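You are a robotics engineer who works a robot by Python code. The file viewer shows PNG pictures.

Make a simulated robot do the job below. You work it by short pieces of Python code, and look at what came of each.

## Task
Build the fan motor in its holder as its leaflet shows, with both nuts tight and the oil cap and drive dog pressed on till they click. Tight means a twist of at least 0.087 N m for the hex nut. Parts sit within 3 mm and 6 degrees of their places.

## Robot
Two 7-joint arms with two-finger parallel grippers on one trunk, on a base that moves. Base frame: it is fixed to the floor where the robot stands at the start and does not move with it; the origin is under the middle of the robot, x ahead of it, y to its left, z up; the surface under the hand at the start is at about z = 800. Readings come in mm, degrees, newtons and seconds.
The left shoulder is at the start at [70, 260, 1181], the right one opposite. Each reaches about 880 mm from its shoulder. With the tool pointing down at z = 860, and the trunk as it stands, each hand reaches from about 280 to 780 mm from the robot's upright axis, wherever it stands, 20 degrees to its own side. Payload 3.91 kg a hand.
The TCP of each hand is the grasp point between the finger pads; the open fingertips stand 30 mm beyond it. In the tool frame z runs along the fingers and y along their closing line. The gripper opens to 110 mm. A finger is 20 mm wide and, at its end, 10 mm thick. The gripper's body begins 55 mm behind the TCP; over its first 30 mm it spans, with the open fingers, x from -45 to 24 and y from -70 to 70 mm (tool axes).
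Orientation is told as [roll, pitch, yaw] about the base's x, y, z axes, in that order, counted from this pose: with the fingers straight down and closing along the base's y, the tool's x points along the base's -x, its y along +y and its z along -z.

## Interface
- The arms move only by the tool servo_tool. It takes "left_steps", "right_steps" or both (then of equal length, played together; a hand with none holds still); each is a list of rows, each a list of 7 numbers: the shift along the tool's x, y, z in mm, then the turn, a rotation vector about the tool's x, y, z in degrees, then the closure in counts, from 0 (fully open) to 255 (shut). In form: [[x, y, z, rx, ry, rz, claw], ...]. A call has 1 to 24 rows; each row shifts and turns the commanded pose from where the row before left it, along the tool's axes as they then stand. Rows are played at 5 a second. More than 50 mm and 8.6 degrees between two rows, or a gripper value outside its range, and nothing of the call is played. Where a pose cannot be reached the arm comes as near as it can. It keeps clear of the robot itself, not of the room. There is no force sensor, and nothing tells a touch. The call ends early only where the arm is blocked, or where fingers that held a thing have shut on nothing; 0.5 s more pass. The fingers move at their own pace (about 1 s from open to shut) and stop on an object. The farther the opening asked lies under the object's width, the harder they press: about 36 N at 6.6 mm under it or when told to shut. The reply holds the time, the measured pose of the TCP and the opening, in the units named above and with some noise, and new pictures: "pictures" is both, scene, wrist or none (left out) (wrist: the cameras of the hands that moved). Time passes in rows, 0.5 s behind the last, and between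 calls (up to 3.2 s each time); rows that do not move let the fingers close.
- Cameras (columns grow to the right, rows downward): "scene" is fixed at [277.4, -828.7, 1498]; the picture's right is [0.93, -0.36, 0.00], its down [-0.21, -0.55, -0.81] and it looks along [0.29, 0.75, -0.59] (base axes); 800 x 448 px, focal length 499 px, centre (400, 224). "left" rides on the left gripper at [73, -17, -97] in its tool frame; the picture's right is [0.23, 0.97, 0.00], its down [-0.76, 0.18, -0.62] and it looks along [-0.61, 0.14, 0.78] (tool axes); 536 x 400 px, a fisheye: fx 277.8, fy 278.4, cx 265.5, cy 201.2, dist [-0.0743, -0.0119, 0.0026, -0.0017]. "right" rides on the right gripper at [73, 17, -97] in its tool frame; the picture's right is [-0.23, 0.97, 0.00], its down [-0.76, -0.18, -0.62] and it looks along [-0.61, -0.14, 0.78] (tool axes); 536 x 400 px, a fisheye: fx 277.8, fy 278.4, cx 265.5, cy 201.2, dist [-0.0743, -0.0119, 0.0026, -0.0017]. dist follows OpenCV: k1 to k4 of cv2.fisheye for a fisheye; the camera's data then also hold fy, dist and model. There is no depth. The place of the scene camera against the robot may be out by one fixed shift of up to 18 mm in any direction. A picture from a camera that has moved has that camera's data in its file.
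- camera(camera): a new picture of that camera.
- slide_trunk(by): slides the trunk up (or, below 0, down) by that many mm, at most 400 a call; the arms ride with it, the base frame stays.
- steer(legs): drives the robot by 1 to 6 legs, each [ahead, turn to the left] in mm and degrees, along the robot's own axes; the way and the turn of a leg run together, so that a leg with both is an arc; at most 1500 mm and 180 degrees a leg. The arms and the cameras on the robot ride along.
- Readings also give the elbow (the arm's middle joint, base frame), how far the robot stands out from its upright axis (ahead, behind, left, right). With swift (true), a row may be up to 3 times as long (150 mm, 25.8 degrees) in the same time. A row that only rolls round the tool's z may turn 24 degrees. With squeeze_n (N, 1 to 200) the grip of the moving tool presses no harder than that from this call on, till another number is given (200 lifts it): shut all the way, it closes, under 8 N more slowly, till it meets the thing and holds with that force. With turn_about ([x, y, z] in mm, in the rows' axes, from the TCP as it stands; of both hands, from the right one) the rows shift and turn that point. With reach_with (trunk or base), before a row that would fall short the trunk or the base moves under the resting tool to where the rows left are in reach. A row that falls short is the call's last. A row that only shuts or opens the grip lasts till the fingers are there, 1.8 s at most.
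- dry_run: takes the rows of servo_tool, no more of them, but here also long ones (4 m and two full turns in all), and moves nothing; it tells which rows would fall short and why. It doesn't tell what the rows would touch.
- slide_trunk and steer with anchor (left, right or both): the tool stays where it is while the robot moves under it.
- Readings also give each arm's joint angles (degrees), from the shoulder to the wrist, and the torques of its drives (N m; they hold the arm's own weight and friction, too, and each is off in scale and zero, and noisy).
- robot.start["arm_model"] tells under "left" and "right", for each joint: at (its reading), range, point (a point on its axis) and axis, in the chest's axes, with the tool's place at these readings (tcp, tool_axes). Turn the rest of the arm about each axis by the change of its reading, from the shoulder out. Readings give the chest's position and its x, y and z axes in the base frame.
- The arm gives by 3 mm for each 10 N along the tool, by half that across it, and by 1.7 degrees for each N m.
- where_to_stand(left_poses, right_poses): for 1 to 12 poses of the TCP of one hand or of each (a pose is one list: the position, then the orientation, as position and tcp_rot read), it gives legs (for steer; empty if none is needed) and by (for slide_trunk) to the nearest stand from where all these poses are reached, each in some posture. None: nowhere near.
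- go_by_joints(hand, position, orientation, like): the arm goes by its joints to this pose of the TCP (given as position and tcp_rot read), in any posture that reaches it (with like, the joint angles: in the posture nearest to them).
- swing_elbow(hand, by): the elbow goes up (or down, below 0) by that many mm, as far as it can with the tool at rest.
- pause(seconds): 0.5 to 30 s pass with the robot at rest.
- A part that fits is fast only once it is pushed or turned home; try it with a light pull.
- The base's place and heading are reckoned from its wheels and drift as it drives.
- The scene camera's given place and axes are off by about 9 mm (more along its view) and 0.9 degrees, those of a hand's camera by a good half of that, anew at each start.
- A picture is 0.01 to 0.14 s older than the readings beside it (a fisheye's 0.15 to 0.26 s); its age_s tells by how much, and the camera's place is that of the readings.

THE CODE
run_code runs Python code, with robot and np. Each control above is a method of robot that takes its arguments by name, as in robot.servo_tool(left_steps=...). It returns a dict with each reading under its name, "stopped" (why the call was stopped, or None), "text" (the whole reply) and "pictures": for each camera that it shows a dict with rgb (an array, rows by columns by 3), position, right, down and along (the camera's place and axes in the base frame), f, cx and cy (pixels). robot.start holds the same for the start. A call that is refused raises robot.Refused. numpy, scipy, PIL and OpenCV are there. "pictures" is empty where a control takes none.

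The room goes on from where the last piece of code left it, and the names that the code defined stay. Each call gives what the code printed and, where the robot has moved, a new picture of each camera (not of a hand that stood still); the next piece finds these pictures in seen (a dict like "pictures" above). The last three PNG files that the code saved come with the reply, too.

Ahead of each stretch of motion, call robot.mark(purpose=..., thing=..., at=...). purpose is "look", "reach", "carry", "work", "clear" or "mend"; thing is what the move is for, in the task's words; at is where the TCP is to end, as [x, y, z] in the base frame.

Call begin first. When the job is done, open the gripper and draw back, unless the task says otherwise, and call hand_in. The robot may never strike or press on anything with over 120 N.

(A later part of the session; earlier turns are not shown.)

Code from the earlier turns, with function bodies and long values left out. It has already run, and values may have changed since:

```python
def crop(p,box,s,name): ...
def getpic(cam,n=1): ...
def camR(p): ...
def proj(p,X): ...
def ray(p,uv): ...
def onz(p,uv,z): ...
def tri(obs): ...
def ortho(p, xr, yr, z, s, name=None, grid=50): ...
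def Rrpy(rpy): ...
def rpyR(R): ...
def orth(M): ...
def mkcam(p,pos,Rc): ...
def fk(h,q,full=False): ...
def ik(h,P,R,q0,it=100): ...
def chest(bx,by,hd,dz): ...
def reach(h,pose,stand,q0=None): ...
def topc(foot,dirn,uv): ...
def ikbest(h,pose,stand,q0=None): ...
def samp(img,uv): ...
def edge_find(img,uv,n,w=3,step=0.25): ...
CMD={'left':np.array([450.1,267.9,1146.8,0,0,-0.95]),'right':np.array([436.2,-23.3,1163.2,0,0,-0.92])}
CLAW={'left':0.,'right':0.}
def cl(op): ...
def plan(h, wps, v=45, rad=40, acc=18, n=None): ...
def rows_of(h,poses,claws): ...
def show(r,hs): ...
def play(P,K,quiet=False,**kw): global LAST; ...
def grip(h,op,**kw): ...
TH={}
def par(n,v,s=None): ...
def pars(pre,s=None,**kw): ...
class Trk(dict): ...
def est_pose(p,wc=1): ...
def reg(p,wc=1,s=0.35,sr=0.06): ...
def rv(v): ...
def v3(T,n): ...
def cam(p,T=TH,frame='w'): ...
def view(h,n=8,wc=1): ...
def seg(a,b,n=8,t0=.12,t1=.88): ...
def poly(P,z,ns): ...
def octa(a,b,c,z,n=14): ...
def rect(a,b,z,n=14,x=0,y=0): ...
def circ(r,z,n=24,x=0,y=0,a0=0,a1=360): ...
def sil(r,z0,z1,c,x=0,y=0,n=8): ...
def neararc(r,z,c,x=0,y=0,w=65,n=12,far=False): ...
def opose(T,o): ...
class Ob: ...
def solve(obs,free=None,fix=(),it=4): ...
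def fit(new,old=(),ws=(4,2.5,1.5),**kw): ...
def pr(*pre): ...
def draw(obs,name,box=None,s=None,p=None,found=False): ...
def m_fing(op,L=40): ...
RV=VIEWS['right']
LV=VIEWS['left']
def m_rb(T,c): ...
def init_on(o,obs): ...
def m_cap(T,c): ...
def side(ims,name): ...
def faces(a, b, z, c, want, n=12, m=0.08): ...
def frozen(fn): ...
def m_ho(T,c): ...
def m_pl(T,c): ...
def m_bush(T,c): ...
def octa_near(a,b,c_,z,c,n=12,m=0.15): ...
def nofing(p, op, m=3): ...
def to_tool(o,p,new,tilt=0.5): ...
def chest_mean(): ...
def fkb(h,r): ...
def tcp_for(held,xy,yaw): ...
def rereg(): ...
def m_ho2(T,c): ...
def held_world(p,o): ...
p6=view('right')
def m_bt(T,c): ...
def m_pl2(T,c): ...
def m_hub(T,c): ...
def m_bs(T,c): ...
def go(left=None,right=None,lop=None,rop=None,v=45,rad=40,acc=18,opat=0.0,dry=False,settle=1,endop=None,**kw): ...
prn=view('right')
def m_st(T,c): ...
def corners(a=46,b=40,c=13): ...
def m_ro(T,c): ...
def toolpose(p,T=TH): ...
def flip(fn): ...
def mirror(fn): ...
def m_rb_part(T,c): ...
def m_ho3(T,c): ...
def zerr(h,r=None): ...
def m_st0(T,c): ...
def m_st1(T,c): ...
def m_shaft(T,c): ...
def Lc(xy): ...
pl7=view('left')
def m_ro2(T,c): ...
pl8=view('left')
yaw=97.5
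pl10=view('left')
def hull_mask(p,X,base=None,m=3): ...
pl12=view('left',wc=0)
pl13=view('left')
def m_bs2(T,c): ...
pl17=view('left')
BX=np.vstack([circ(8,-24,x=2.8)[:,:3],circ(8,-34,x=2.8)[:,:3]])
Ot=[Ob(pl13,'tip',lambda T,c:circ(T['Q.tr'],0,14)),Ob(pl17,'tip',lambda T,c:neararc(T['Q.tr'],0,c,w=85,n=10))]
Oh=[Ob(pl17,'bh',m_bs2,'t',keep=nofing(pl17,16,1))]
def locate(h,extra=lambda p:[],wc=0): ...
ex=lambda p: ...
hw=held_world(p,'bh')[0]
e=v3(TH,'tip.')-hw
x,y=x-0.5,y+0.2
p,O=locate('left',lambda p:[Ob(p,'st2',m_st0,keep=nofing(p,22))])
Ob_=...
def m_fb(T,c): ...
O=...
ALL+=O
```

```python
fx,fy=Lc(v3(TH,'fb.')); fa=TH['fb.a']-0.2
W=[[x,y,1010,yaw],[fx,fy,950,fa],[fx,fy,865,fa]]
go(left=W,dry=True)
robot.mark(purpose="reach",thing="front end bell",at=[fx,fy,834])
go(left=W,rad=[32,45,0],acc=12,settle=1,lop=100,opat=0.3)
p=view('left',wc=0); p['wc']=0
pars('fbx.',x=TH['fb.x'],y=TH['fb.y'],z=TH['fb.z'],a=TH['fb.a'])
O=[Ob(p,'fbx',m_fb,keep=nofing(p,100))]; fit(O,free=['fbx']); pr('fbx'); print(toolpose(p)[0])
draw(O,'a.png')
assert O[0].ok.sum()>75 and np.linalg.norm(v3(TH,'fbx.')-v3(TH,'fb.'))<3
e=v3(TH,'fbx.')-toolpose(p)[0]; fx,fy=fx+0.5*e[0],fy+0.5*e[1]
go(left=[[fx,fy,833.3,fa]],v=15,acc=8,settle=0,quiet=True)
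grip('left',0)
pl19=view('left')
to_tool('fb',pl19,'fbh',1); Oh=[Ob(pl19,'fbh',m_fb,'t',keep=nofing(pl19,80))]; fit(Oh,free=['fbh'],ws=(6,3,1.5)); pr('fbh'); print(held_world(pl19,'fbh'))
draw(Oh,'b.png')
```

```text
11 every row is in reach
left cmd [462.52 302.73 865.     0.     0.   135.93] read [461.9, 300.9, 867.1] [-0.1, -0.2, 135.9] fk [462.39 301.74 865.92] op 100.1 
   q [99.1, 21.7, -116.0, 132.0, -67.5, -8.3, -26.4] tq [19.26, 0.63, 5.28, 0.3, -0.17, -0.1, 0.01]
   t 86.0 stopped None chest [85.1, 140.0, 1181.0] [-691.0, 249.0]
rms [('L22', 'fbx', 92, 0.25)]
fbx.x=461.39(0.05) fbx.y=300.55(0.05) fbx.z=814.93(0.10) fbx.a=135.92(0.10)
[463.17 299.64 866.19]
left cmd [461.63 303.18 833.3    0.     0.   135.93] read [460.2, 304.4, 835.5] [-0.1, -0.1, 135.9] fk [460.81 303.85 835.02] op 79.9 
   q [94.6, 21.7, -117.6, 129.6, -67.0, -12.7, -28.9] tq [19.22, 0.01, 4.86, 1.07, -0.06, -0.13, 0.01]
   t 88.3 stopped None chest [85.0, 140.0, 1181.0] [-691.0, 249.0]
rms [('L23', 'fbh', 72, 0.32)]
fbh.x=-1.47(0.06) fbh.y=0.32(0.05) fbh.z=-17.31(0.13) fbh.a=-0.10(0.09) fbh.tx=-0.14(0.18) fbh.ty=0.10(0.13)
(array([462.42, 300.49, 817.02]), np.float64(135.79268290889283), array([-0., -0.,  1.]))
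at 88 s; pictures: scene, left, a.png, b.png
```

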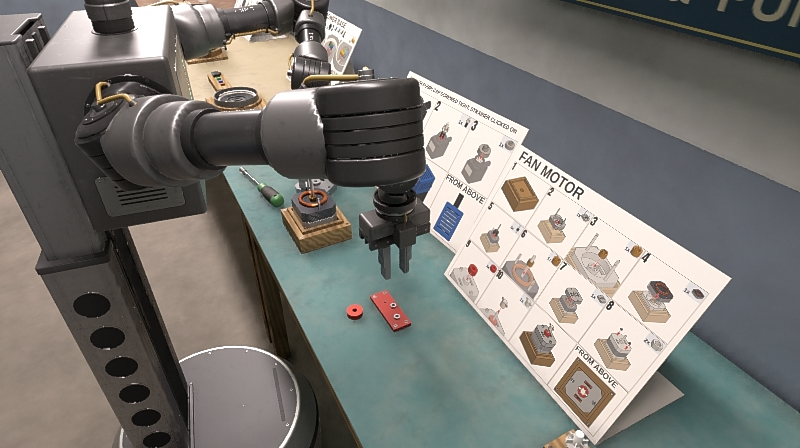

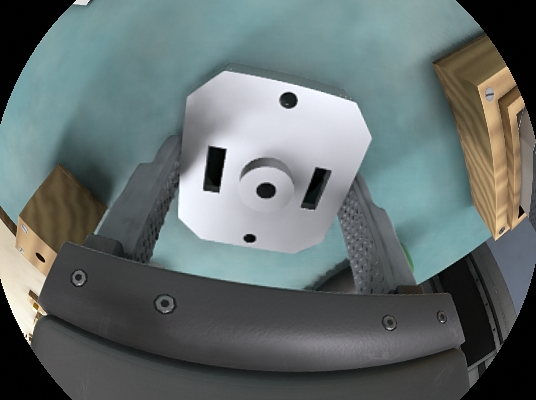

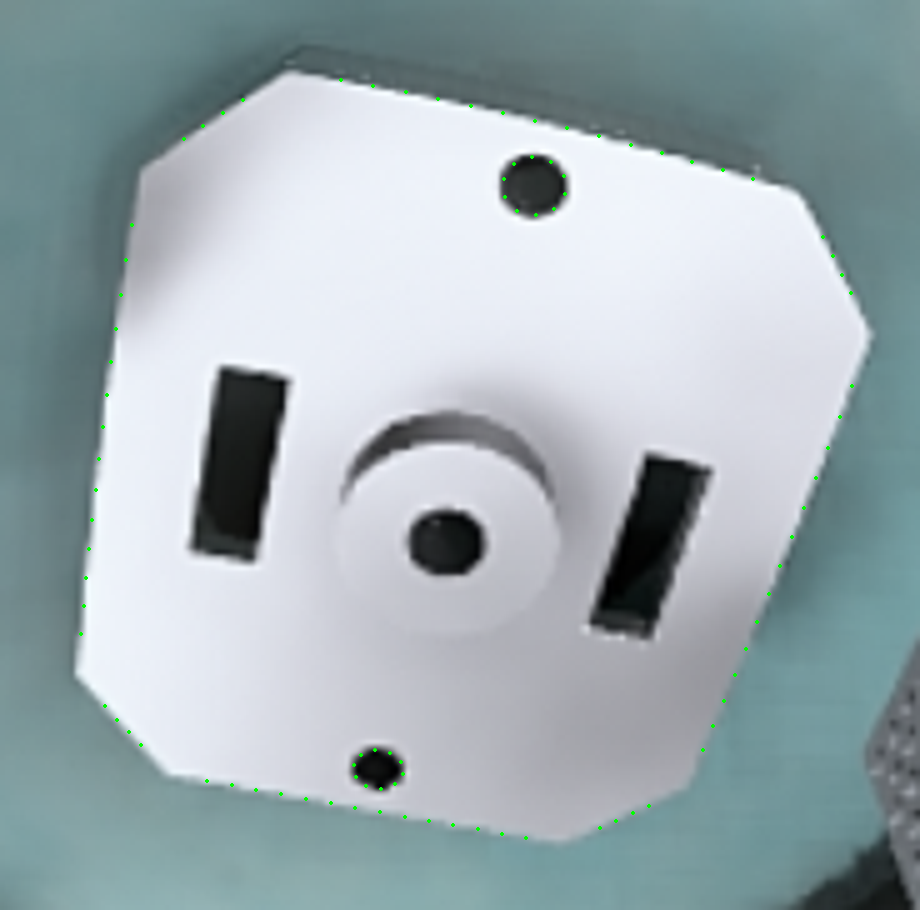

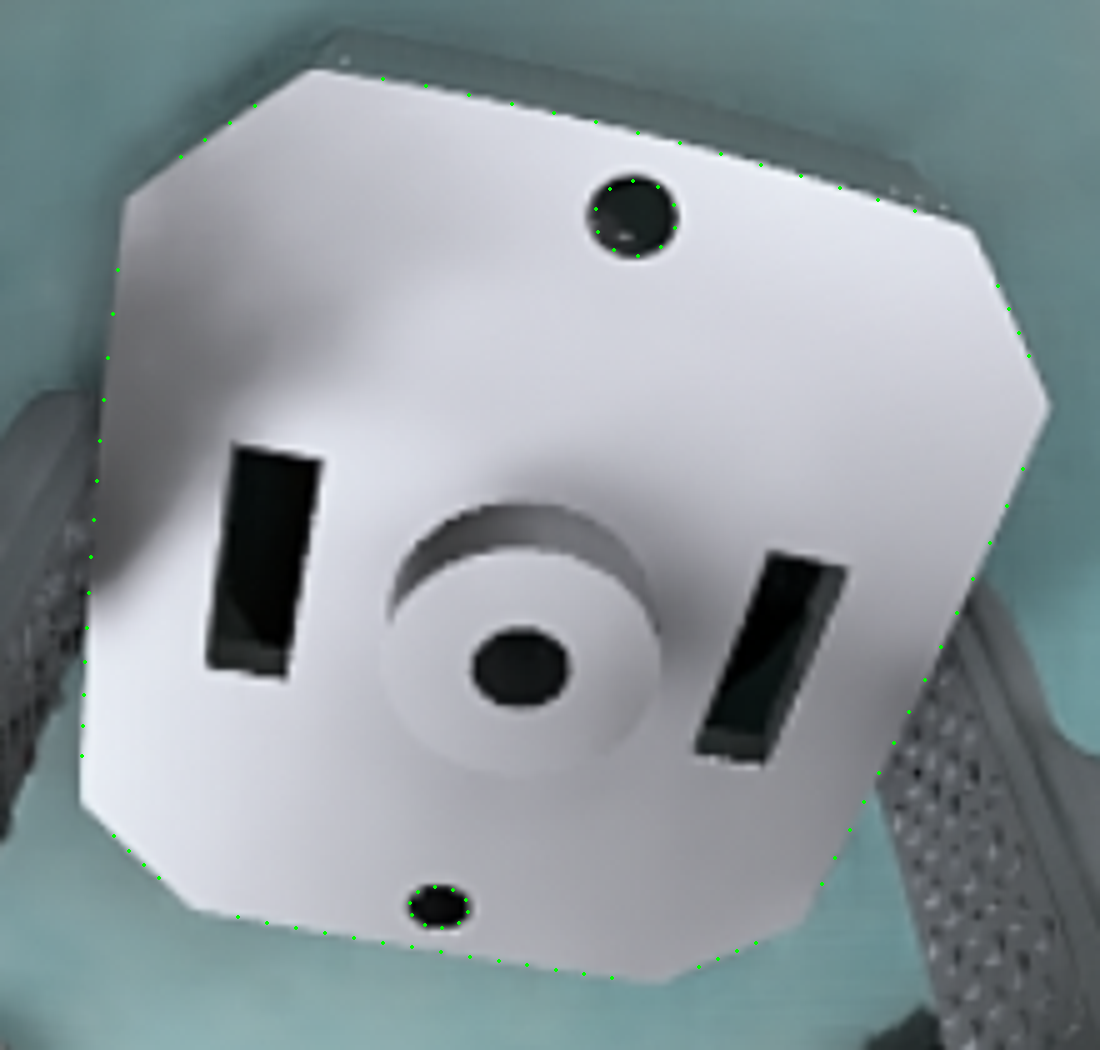

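```python
yaw=97.7
xy=Lc(tcp_for('fbh',(423.1,123.3),yaw)); print(xy)
W=[[fx,fy,1008,fa],[xy[0],xy[1],1008,yaw],[xy[0],xy[1],983,yaw]]
go(left=W,dry=True)
robot.mark(purpose="carry",thing="front end bell onto shaft and studs",at=[xy[0],xy[1],916])
go(left=W,rad=[80,18,0],acc=11,settle=2)
FX=np.vstack([octa(47,41,12,-17.3)[:,:3],octa(47,41,12,-35.3)[:,:3]])+[-1.5,0,0]
ex=lambda p:[Ob(p,'st2',m_st0,keep=hull_mask(p,FX,nofing(p,80),2))]
p,O=locate('left',ex)
Oh=[Ob(p,'fbh',m_fb,'t',keep=nofing(p,80))]; fit(Oh,free=['fbh'],ws=(3,1.5)); pr('fbh'); print(held_world(p,'fbh')); pr('st2','rb2','tip',p['id'])
draw(O+Oh,'a.png')
```

```text
[np.float64(422.5276027969954), np.float64(126.66703134471878)]
12 every row is in reach
left cmd [422.53 126.67 983.     0.     0.    97.7 ] read [423.8, 126.7, 985.3] [0.0, 0.1, 97.6] fk [422.52 128.22 984.83] op 79.9 
   q [115.1, -3.9, -100.8, 124.0, -65.6, 13.8, -42.9] tq [18.97, 3.13, 5.83, -3.32, -0.07, -0.03, 0.05]
   t 91.6 stopped None chest [85.4, 140.1, 1181.0] [-691.0, 249.0]
rms [('L24', 'ho', 56, 0.24), ('L24', 'st2', 18, 0.35)]
rms [('L24', 'fbh', 74, 0.36)]
fbh.x=-1.38(0.06) fbh.y=0.42(0.06) fbh.z=-17.56(0.13) fbh.a=0.02(0.10) fbh.tx=0.02(0.18) fbh.ty=-0.21(0.14)
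(array([422.53, 124.46, 967.09]), np.float64(97.66001163818159), array([ 0., -0.,  1.]))
st2.x=422.85(0.16) st2.y=123.87(0.21) st2.z=881.22(0.26) st2.a=97.91(0.08)
rb2.x=422.63(0.15) rb2.y=123.85(0.15) rb2.z=857.43(0.22) rb2.a=97.88(0.08)
tip.x=423.23(0.24) tip.y=122.93(0.47) tip.z=943.59(0.62)
L24.dx=-1.14(0.17) L24.dy=0.54(0.14) L24.dz=-0.23(0.25) L24.rx=-0.03(0.06) L24.ry=0.02(0.06) L24.rz=-0.02(0.05)
at 92 s; pictures: scene, left, a.png
```

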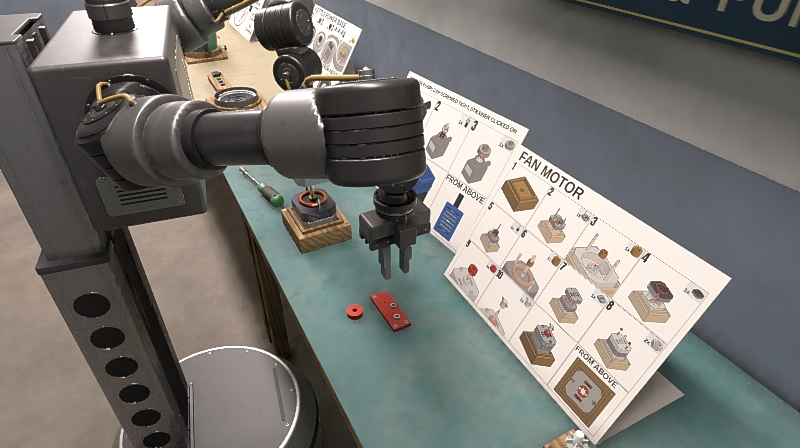

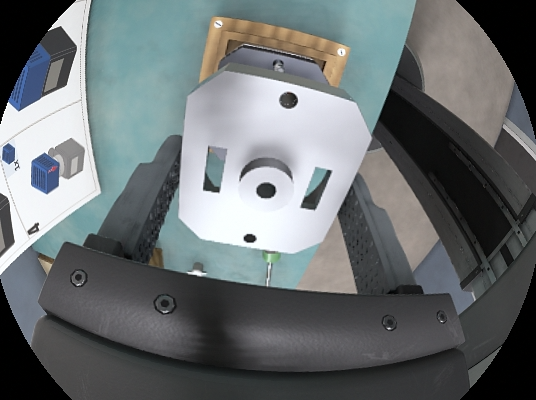

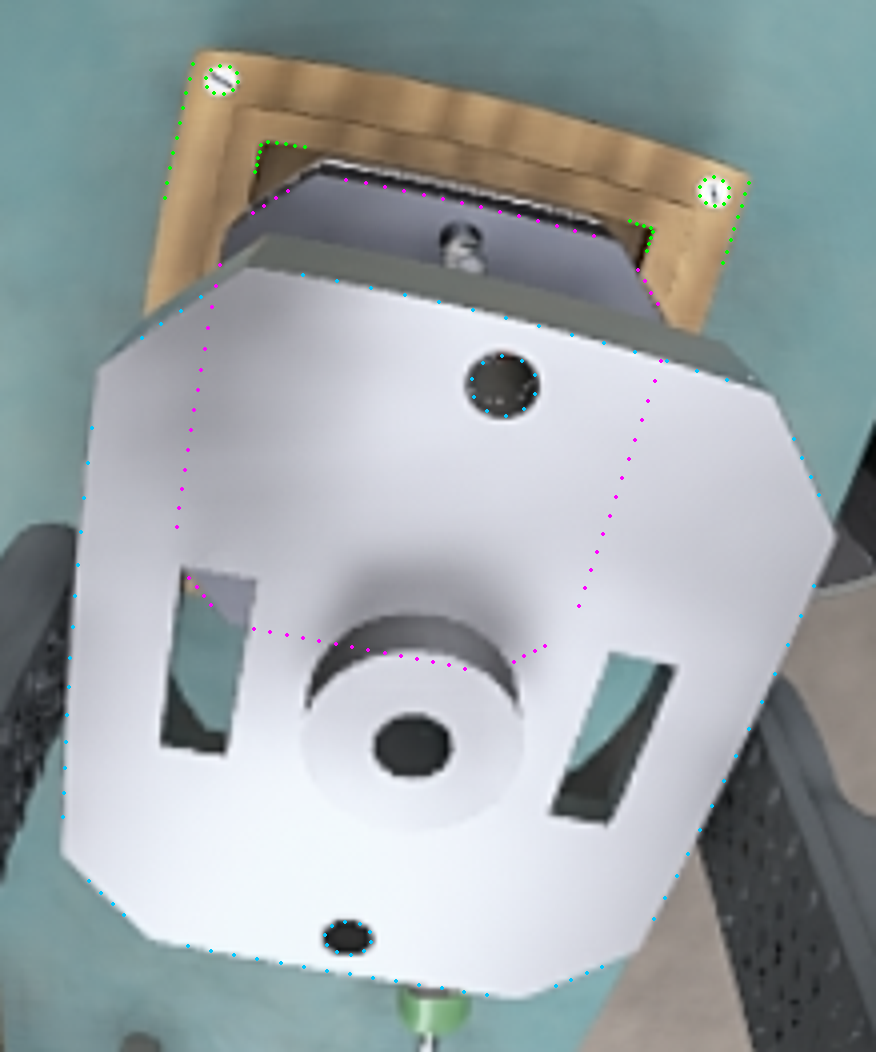

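```python
x,y=CMD['left'][0]+0.2,CMD['left'][1]-0.7; yaw=97.85
go(left=[[x,y,971,yaw]],v=5,acc=4,settle=1)
p,O=locate('left',ex); hw=held_world(p,'fbh'); e=np.array([423.1,123.1])-hw[0][:2]; print(hw,e)
if np.hypot(*e)<1.2 and zerr('left')<2:
    x,y=x+0.8*e[0],y+0.8*e[1]
    go(left=[[x,y,969.5,yaw],[x,y,962,yaw]],v=3,rad=1,acc=3,settle=0); print(zerr('left'))
    if zerr('left')<2:
        go(left=[[x-0.2,y+0.3,947,yaw]],v=6,acc=4,settle=1); print(zerr('left'))
    p,O=locate('left',ex); Oh=[Ob(p,'fbh',m_fb,'t',keep=nofing(p,80))]; fit(Oh,free=['fbh'],ws=(3,1.5)); pr('fbh'); print(held_world(p,'fbh'))
draw(O,'a.png',box=(170,10,390,260))
```

```text
left cmd [422.73 125.97 971.     0.     0.    97.85] read [423.2, 126.6, 971.5] [0.0, 0.1, 97.6] fk [423.01 126.18 972.25] op 79.9 
   q [113.6, -4.7, -102.0, 123.5, -65.5, 12.0, -43.1] tq [18.57, 2.58, 6.05, -3.87, -0.17, -0.07, 0.06]
   t 92.8 stopped None chest [86.1, 139.2, 1181.5] [-691.0, 249.0]
rms [('L25', 'ho', 54, 0.29), ('L25', 'st2', 16, 0.18)]
(array([423.54, 123.51, 955.63]), np.float64(97.63962780311945), array([-0., -0.,  1.])) [-0.44 -0.41]
left cmd [422.38 125.64 962.     0.     0.    97.85] read [421.5, 124.8, 962.6] [-0.1, 0.1, 97.6] fk [422.26 125.34 963.2 ] op 79.9 
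   q [112.5, -5.2, -102.8, 123.4, -65.4, 10.6, -42.9] tq [18.37, 2.27, 6.71, -3.0, -0.02, -0.08, 0.05]
   t 93.9 stopped None chest [86.0, 139.1, 1181.5] [-691.0, 249.0]
0.8994382443279392
left cmd [422.18 125.94 947.     0.     0.    97.85] read [420.4, 125.6, 946.7] [-0.1, 0.1, 97.6] fk [421.68 125.37 947.61] op 79.9 
   q [110.6, -5.9, -104.3, 123.1, -65.3, 8.4, -43.2] tq [18.11, 2.91, 6.68, -2.1, -0.09, -0.14, 0.13]
   t 95.1 stopped None chest [86.0, 139.1, 1181.5] [-691.0, 249.0]
0.1527668009499621
rms [('L26', 'ho', 54, 0.24), ('L26', 'st2', 14, 0.19)]
rms [('L26', 'fbh', 73, 0.27)]
fbh.x=-1.36(0.06) fbh.y=0.40(0.06) fbh.z=-17.59(0.13) fbh.a=0.03(0.10) fbh.tx=0.01(0.18) fbh.ty=-0.27(0.13)
(array([422.22, 122.27, 930.11]), np.float64(97.65006821554313), array([-0., -0.,  1.]))
at 95 s; pictures: scene, left, a.png
```

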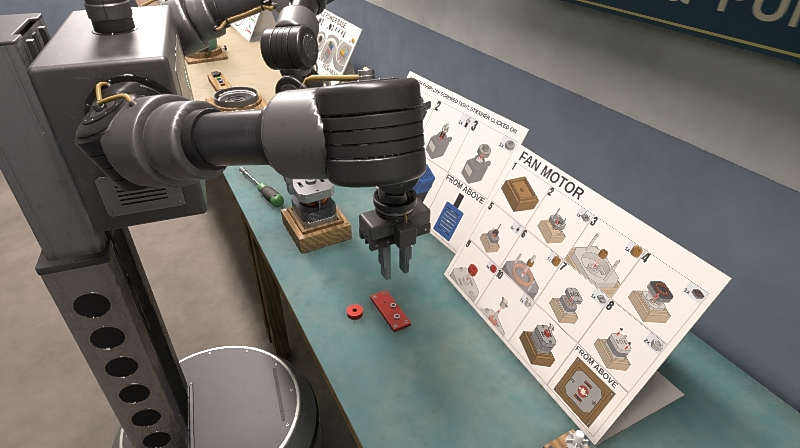

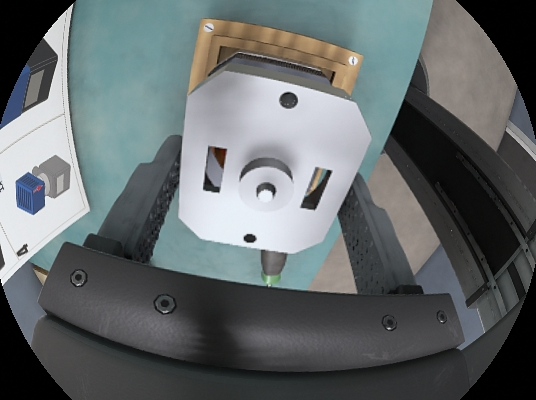

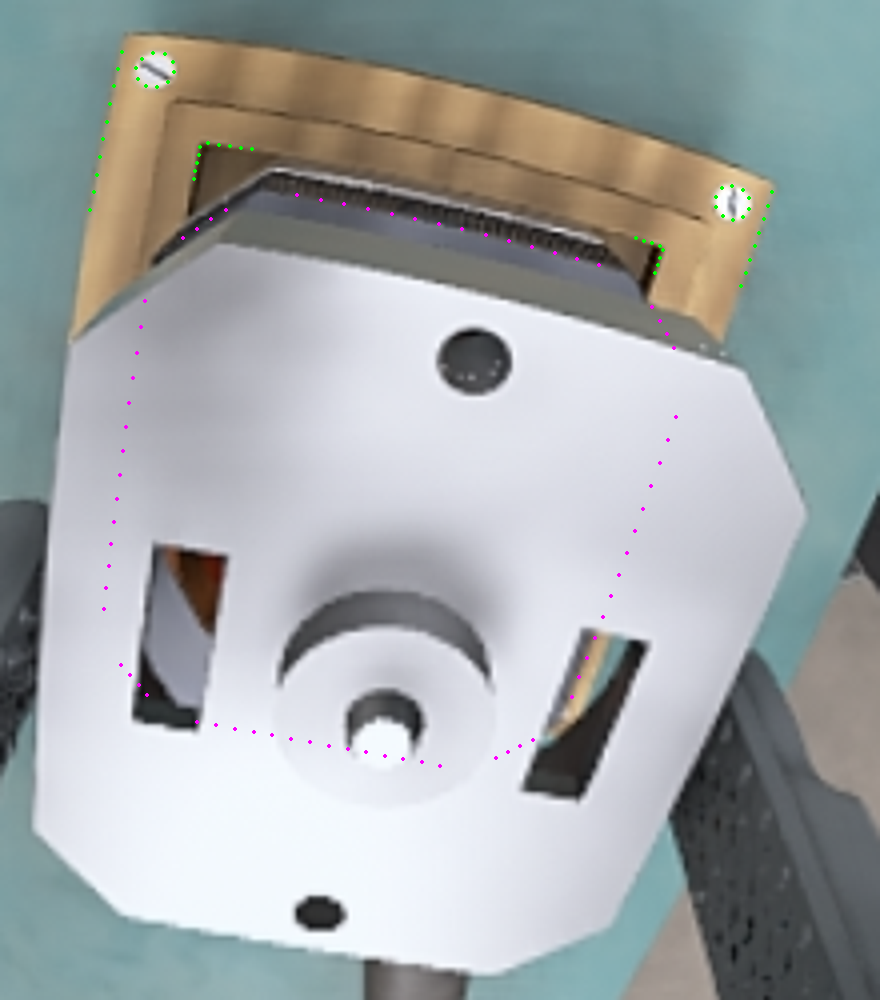

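```python
x,y=CMD['left'][0]+0.5,CMD['left'][1]+1.0; yaw=98.05
go(left=[[x,y,945.5,yaw],[x,y,938,yaw]],v=3,rad=1,acc=3,settle=0); print(zerr('left'))
if zerr('left')<2:
    go(left=[[x-0.2,y-0.2,913,yaw]],v=6,acc=3,settle=1); print(zerr('left'))
p,O=locate('left'); Oh=[Ob(p,'fbh',lambda T,c:octa(T['F.a'],T['F.b'],T['F.c'],0),'t',keep=nofing(p,80))]; fit(Oh,free=['fbh'],ws=(3,1.5)); pr('fbh'); print(held_world(p,'fbh'))
draw(O+Oh,'a.png',box=(170,10,400,280))
S3,_=getpic('scene',4); crop(S3,(275,165,360,260),10,'b.png')
```

```text
left cmd [422.68 126.94 938.     0.     0.    98.05] read [422.0, 126.1, 938.5] [-0.1, 0.1, 98.2] fk [421.92 126.39 938.44] op 79.9 
   q [109.4, -6.0, -105.2, 123.0, -65.2, 7.0, -43.0] tq [19.01, 2.01, 6.58, -2.2, -0.17, -0.1, 0.08]
   t 96.3 stopped None chest [86.0, 139.1, 1181.4] [-691.0, 249.0]
0.4701390092781139
left cmd [422.48 126.74 913.     0.     0.    98.05] read [423.3, 127.4, 918.2] [-0.1, 0.1, 98.2] fk [422.81 126.49 918.6 ] op 79.9 
   q [106.9, -6.7, -107.2, 122.1, -65.1, 4.3, -43.7] tq [15.51, 1.11, 3.21, -0.66, -0.02, -0.29, 0.21]
   t 98.0 stopped None chest [85.6, 139.1, 1181.7] [-691.0, 249.0]
5.40047987470723
rms [('L27', 'ho', 54, 0.19)]
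rms [('L27', 'fbh', 52, 0.16)]
fbh.x=-1.36(0.06) fbh.y=0.44(0.07) fbh.z=-17.60(0.13) fbh.a=0.12(0.12) fbh.tx=-0.04(0.19) fbh.ty=-0.28(0.14)
(array([422.93, 123.43, 900.78]), np.float64(98.2691697767729), array([-0., -0.,  1.]))
at 98 s; pictures: scene, left, a.png, b.png
```

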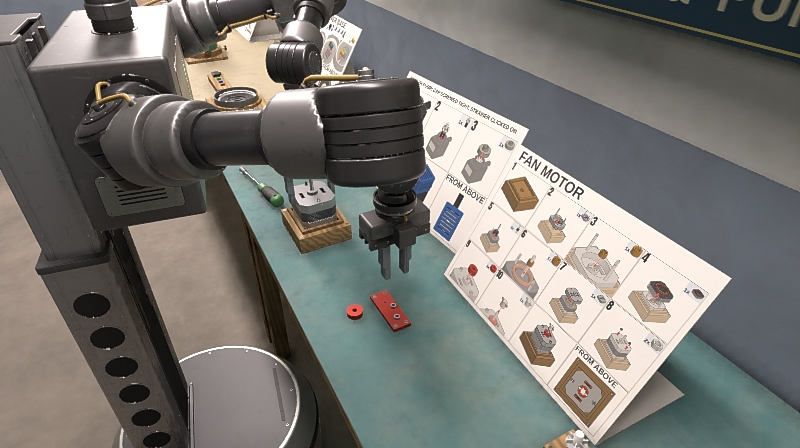

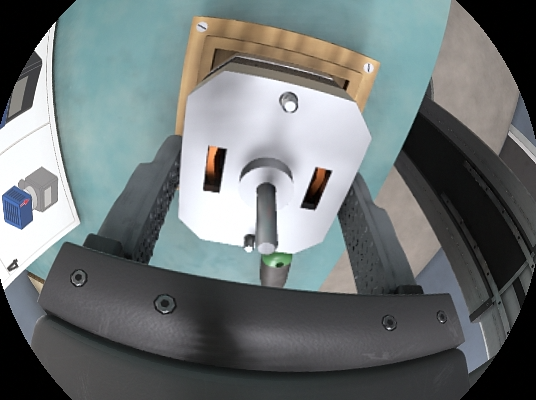

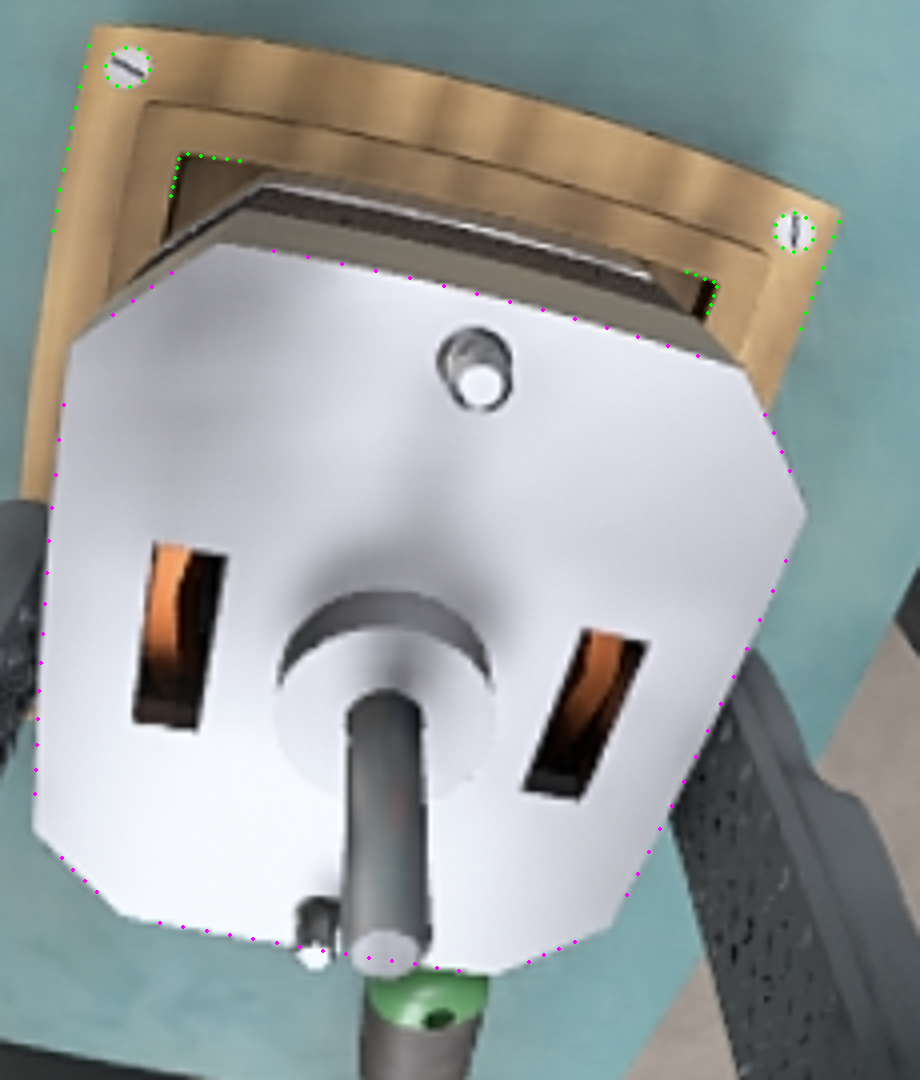

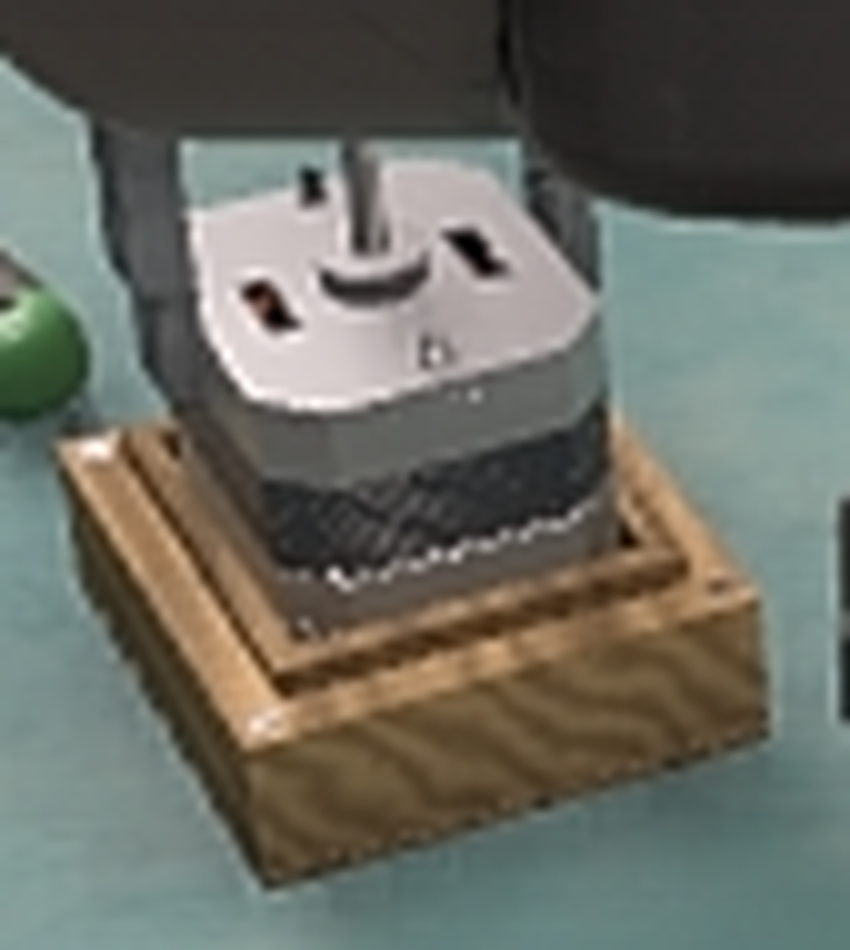

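```python
x,y=CMD['left'][:2]
robot.mark(purpose="clear",thing="front end bell",at=[x,y,1000])
play({'left':[np.array([x,y,916.5,0,0,yaw])]*3},{'left':[cl(98)]*3})
pl20=view('left',wc=0); pl20['wc']=0
pars('fb2.',x=422.9,y=123.5,z=900.8,a=98.1)
m_fb0=lambda T,c:octa(T['F.a'],T['F.b'],T['F.c'],0)
O=[Ob(pl20,'ho',m_ho3),Ob(pl20,'fb2',m_fb0,keep=nofing(pl20,98))]; fit(O,ALL,ws=(3,2,1.5)); ALL+=O; pr('fb2')
# nuts from the waiting picture
def hexa(af,z,n=3): return poly([(af/np.sqrt(3)*np.cos(a),af/np.sqrt(3)*np.sin(a)) for a in np.radians(np.arange(-30,330,60))],z,[n])
pars('N.',0.5,af=10.2,ri=3.0,h=5)
def m_nut(T,c): return np.vstack([hexa(T['N.af'],0,5),circ(T['N.ri'],0,10)])
pars('n1.',x=503,y=-177.5,a=-3); pars('n2.',x=499.3,y=-207,a=38); par('n1.z',809.5,1); par('n2.z',809.5,1)
O=[Ob(prn,'pl',frozen(m_pl),keep=nofing(prn,26)),Ob(prn,'cap',m_cap)]; On=[Ob(prn,'n1',m_nut),Ob(prn,'n2',m_nut),Ob(p6,'n1',m_nut),Ob(RV[1],'n1',m_nut),Ob(RV[1],'n2',m_nut)]
fit(O+On,ALL,ws=(2,1.5,1.2)); ALL+=O+On; pr('n1','n2','N.','pl.','cap')
print('dog',tri([(cam(LV[1]),np.array((342,35))),(cam(pl7),np.array((347.5,116))),(cam(pl8),np.array((361.5,131)))]))
ny=TH['n1.a']-90
WL=[[x,y,1000,yaw],[423,430,985,24],[423,430,900,22]]; WR=[[TH['n1.x'],TH['n1.y']+0.7,870,ny],[TH['n1.x'],TH['n1.y']+0.7,848,ny]]
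go(left=WL,right=WR,dry=True)
robot.mark(purpose="reach",thing="first hex nut",at=[TH['n1.x'],TH['n1.y'],835])
go(left=WL,right=WR,rad={'left':[35,45,0],'right':10},acc=13,lop=40,rop=22,opat={'left':0.45,'right':0},settle=2)
pd=view('left',wc=0); pd['wc']=0; pn=view('right')
crop(pn,(210,110,330,220),9,'a.png'); crop(pd,(210,70,330,180),9,'b.png')
```

```text
left cmd [422.48 126.74 916.5    0.     0.    98.05] read [422.1, 127.6, 916.6] [-0.1, 0.1, 98.2] fk [421.98 127.01 916.96] op 98.0 
   q [107.3, -6.9, -108.0, 122.3, -64.1, 4.1, -43.5] tq [18.68, 2.5, 6.18, -1.24, -0.27, 0.22, -0.01]
   t 98.9 stopped None chest [84.1, 138.2, 1181.2] [-691.0, 249.0]
rms [('L28', 'ho', 54, 0.24), ('L28', 'fb2', 63, 0.23)]
fb2.x=422.91(0.18) fb2.y=123.55(0.23) fb2.z=900.94(0.27) fb2.a=98.37(0.13)
rms [('R15', 'pl', 41, 0.17), ('R15', 'cap', 32, 0.11), ('R15', 'n1', 40, 0.23), ('R15', 'n2', 40, 0.21), ('R8', 'n1', 40, 0.14), ('R1', 'n1', 39, 0.28), ('R1', 'n2', 37, 0.36)]
n1.x=503.20(0.19) n1.y=-177.28(0.22) n1.a=-2.57(1.48) n1.z=810.38(0.39)
n2.x=499.74(0.19) n2.y=-206.86(0.27) n2.a=37.59(1.94) n2.z=810.17(0.53)
N.af=10.54(0.07) N.ri=2.96(0.06) N.h=5.00(-1.00)
pl.x=495.60(0.18) pl.y=-179.98(0.22) pl.z=805.45(0.41) pl.a=97.74(0.10)
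cap.x=431.44(0.19) cap.y=-163.30(0.21) cap.z=808.51(0.41)
dog (array([425.62, 426.34, 814.54]), [array([-0.3, -0.6]), array([0.3, 0.8]), array([-0.9, -0. ])])
15 left hand would fall short: row 9, 10, 11, 12 (row 9: joint 3, 4 at its end (1 is at the shoulder); short by 22.0 mm and 5.0 degrees; the last pose is in reach with the trunk moved by 50.0 mm; with reach_with the robot looks for a place from which the rows are in reach)
Traceback (most recent call last):
  File "code50", line 19, in <module>
    go(left=WL,right=WR,dry=True)
    ~~^^^^^^^^^^^^^^^^^^^^^^^^^^^
  File "code24", line 11, in go
    assert t.startswith('every row is in reach'); return P
           ~~~~~~~~~~~~^^^^^^^^^^^^^^^^^^^^^^^^^
AssertionError
at 99 s; pictures: scene, left
```

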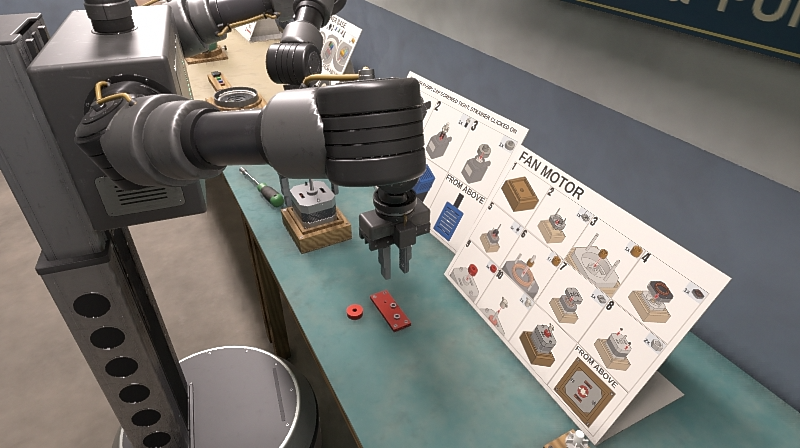

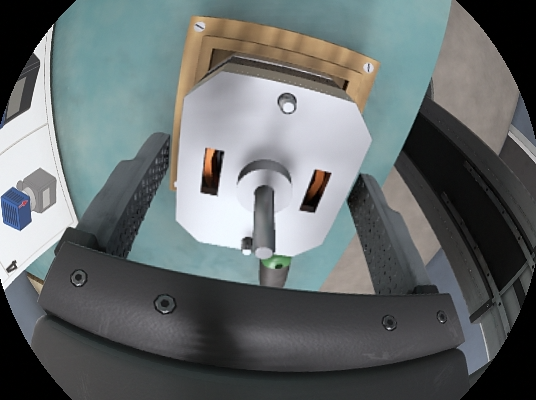

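```python
WL=[[x,y,1000,yaw],[470,320,975,55],[425,428,895,22]]
go(left=WL,right=WR,dry=True)
robot.mark(purpose="reach",thing="first hex nut",at=[TH['n1.x'],TH['n1.y'],836])
go(left=WL,right=WR,rad={'left':[35,60,0],'right':10},acc=13,lop=40,rop=22,opat={'left':0.45,'right':0},settle=2)
pd=view('left',wc=0); pd['wc']=0; pn=view('right')
O=[Ob(pn,'n1',m_nut),Ob(pn,'cap',m_cap),Ob(pn,'pl',m_pl2,keep=nofing(pn,22))]; fit(O,ALL,ws=(3,2,1.5)); ALL+=O; pr('n1','N.','pl.','right',pn['id']); print(toolpose(pn)[0])
draw(O+[Ob(pn,'n2',m_nut)],'a.png',box=(200,90,330,220)); crop(pd,(210,70,330,180),9,'b.png')
```

```text
14 every row is in reach
left cmd [425. 428. 895.   0.   0.  22.] read [425.4, 430.7, 895.7] [0.1, 0.4, 22.0] fk [425.63 429.99 895.82] op 40.8 
   q [120.9, 35.5, -146.9, 143.6, -47.0, -11.0, -156.3] tq [15.91, -3.41, 3.02, 1.14, -0.28, 0.09, 0.08]
right cmd [ 503.2  -176.58  848.      0.      0.    -92.57] read [503.3, -178.8, 848.2] [0.0, 0.2, -92.4] fk [ 503.26 -177.13  848.92] op 21.4 
   q [101.4, 44.7, -123.9, 122.4, -63.6, -6.3, -104.9] tq [16.9, -2.26, 7.23, 1.29, 0.06, 0.03, -0.13]
   t 102.9 stopped None chest [85.0, 139.9, 1181.0] [-691.0, 249.0]
rms [('R16', 'n1', 40, 0.31), ('R16', 'cap', 32, 0.14), ('R16', 'pl', 28, 0.14)]
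n1.x=503.17(0.16) n1.y=-177.43(0.21) n1.a=-3.29(1.08) n1.z=810.40(0.35)
N.af=10.42(0.06) N.ri=3.03(0.05) N.h=5.00(-1.00)
pl.x=495.56(0.17) pl.y=-180.11(0.20) pl.z=805.43(0.37) pl.a=97.75(0.09)
right.cx=70.99(0.11) right.cy=20.42(0.12) right.cz=-91.56(0.17) right.rx=0.17(0.04) right.ry=0.37(0.05) right.rz=-0.04(0.04) right.f=-0.02(0.09) right.ox=0.00(-1.00) right.oy=0.00(-1.00) right.oz=0.00(-1.00)
R16.dx=0.23(0.18) R16.dy=0.51(0.17) R16.dz=0.06(0.23) R16.rx=0.01(0.06) R16.ry=0.02(0.06) R16.rz=0.02(0.05)
[ 503.66 -176.88  848.19]
at 103 s; pictures: scene, right, left, a.png, b.png
```

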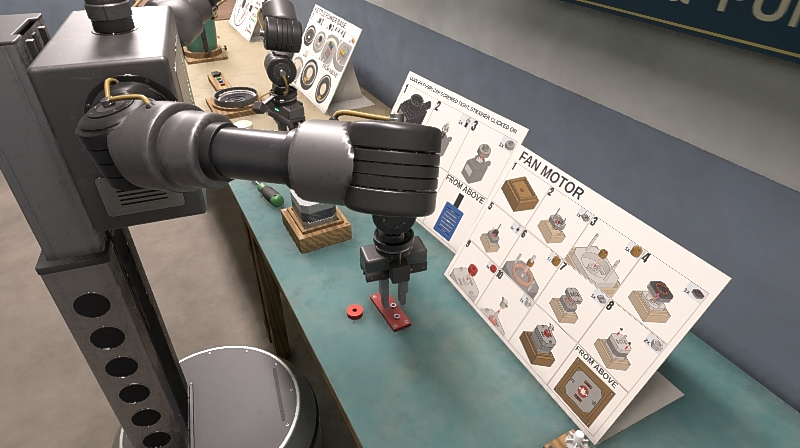

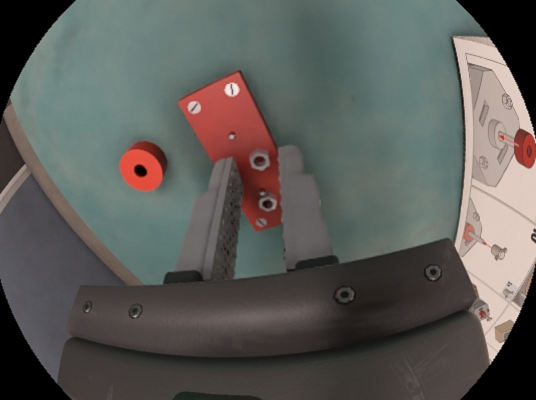

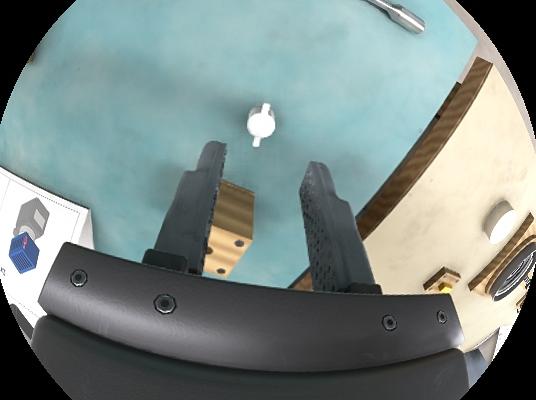

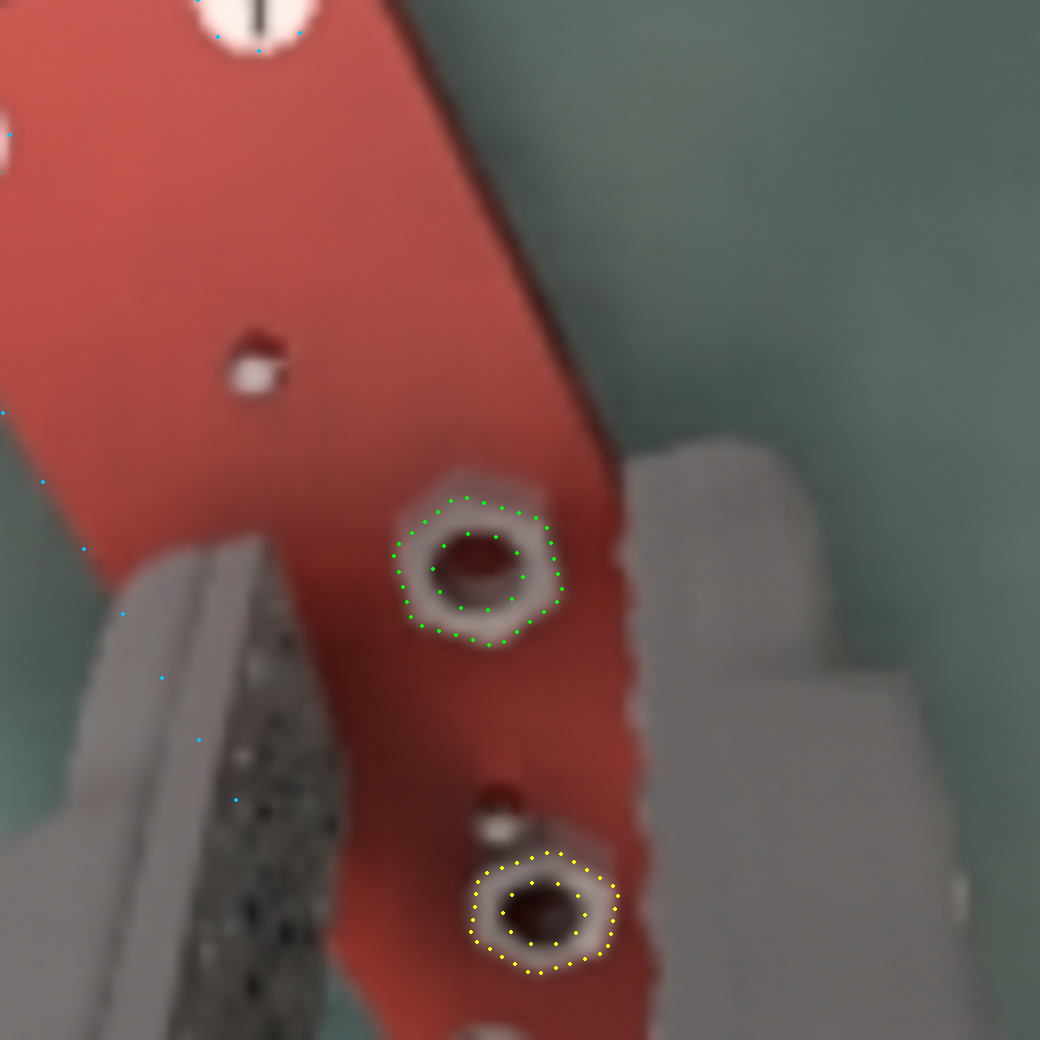

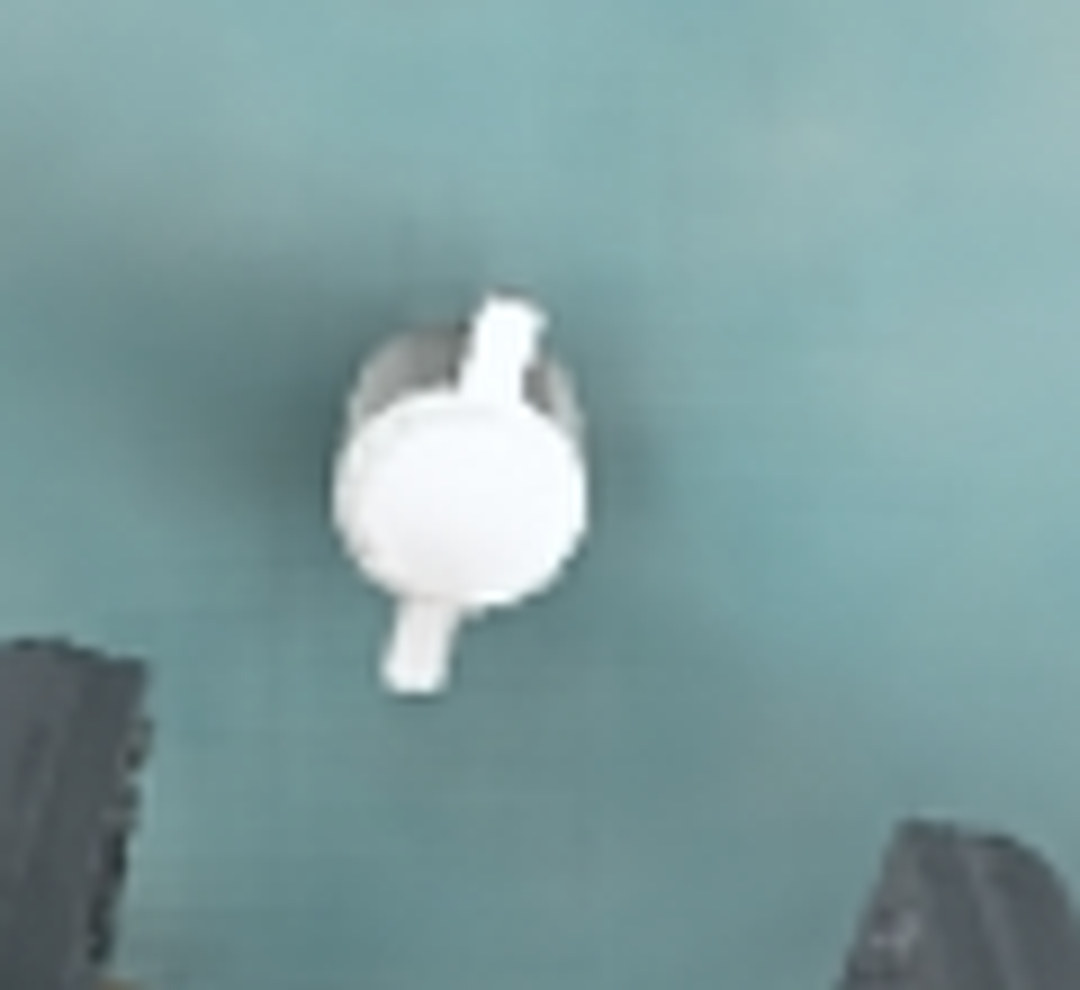

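```python
x,y=CMD['right'][0]-0.5,CMD['right'][1]; ny=-93.2
go(right=[[x,y,836.0,ny]],v=6,acc=4,settle=1)
p=view('right',wc=0); p['wc']=0
O=[Ob(p,'n1',m_nut),Ob(p,'cap',m_cap),Ob(p,'pl',m_pl2,keep=nofing(p,22))]; fit(O,ALL,ws=(3,2,1.5)); ALL+=O; to_tool('n1',p,'nh',0); pr('nh','pl.z'); pn2=p
assert abs(TH['nh.x']-0.5)<1.2 and abs(TH['nh.y'])<1.2 and -26.8<TH['nh.z']<-24.8
grip('right',0,squeeze_n=18)
p=view('right',wc=0); p['wc']=0; pn3=p
par('nh.z',TH['nh.z'],0.3); TH['nh.y']=0
draw([Ob(p,'nh',m_nut,'t')],'a.png',box=(225,135,305,215))
```

```text
right cmd [ 502.7  -176.58  836.      0.      0.    -93.2 ] read [501.6, -178.0, 837.3] [0.1, 0.0, -93.3] fk [ 503.21 -177.79  838.44] op 21.4 
   q [99.8, 44.6, -124.0, 121.6, -63.0, -7.7, -104.6] tq [14.01, -1.88, 5.53, 1.66, -0.18, -0.08, -0.13]
   t 104.3 stopped None chest [84.4, 142.0, 1180.6] [-691.0, 249.0]
rms [('R17', 'n1', 40, 0.25), ('R17', 'cap', 32, 0.13), ('R17', 'pl', 27, 0.12)]
nh.x=0.36(-1.00) nh.y=0.30(-1.00) nh.z=-27.33(-1.00) nh.a=89.78(-1.00)
pl.z=805.44(0.35)
Traceback (most recent call last):
  File "code52", line 6, in <module>
    assert abs(TH['nh.x']-0.5)<1.2 and abs(TH['nh.y'])<1.2 and -26.8<TH['nh.z']<-24.8
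           ^^^^^^^^^^^^^^^^^^^^^^^^^^^^^^^^^^^^^^^^^^^^^^^^^^^^^^^^^^^^^^^^^^^^^^^^^^
AssertionError
at 104 s; pictures: scene, right
```

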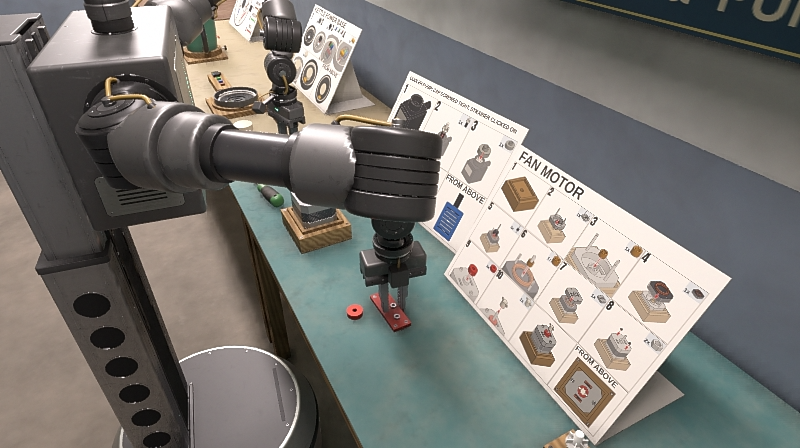

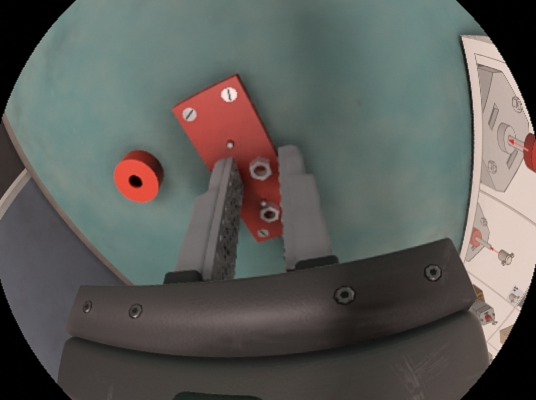

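```python
play({'right':[np.array([x,y,838.7,0,0,ny])]*2},{'right':[CLAW['right'],255]},squeeze_n=18)
p=view('right',wc=0); p['wc']=0; pn3=p
O=[Ob(p,'cap',m_cap),Ob(p,'pl',m_pl2,keep=nofing(p,10))]; fit(O,ALL,ws=(3,2,1.5)); ALL+=O; to_tool('n1',p,'nh',0); pr('nh'); print(toolpose(p)[0])
draw([Ob(p,'nh',m_nut,'t')],'a.png',box=(225,135,305,215))
```

```text
right cmd [ 502.7  -176.58  838.7     0.      0.    -93.2 ] read [502.6, -177.4, 838.6] [0.0, 0.0, -93.3] fk [ 503.08 -177.83  839.46] op 9.5 
   q [99.9, 44.6, -123.9, 121.7, -63.2, -7.6, -104.4] tq [16.48, -2.42, 7.32, 1.14, 0.21, 0.12, -0.05]
   t 105.4 stopped None chest [85.2, 139.7, 1181.7] [-691.0, 249.0]
rms [('R18', 'cap', 32, 0.13), ('R18', 'pl', 29, 0.09)]
nh.x=-0.23(-1.00) nh.y=0.17(-1.00) nh.z=-27.98(-1.00) nh.a=89.80(-1.00)
[ 502.92 -177.73  838.55]
at 105 s; pictures: scene, right, a.png
```

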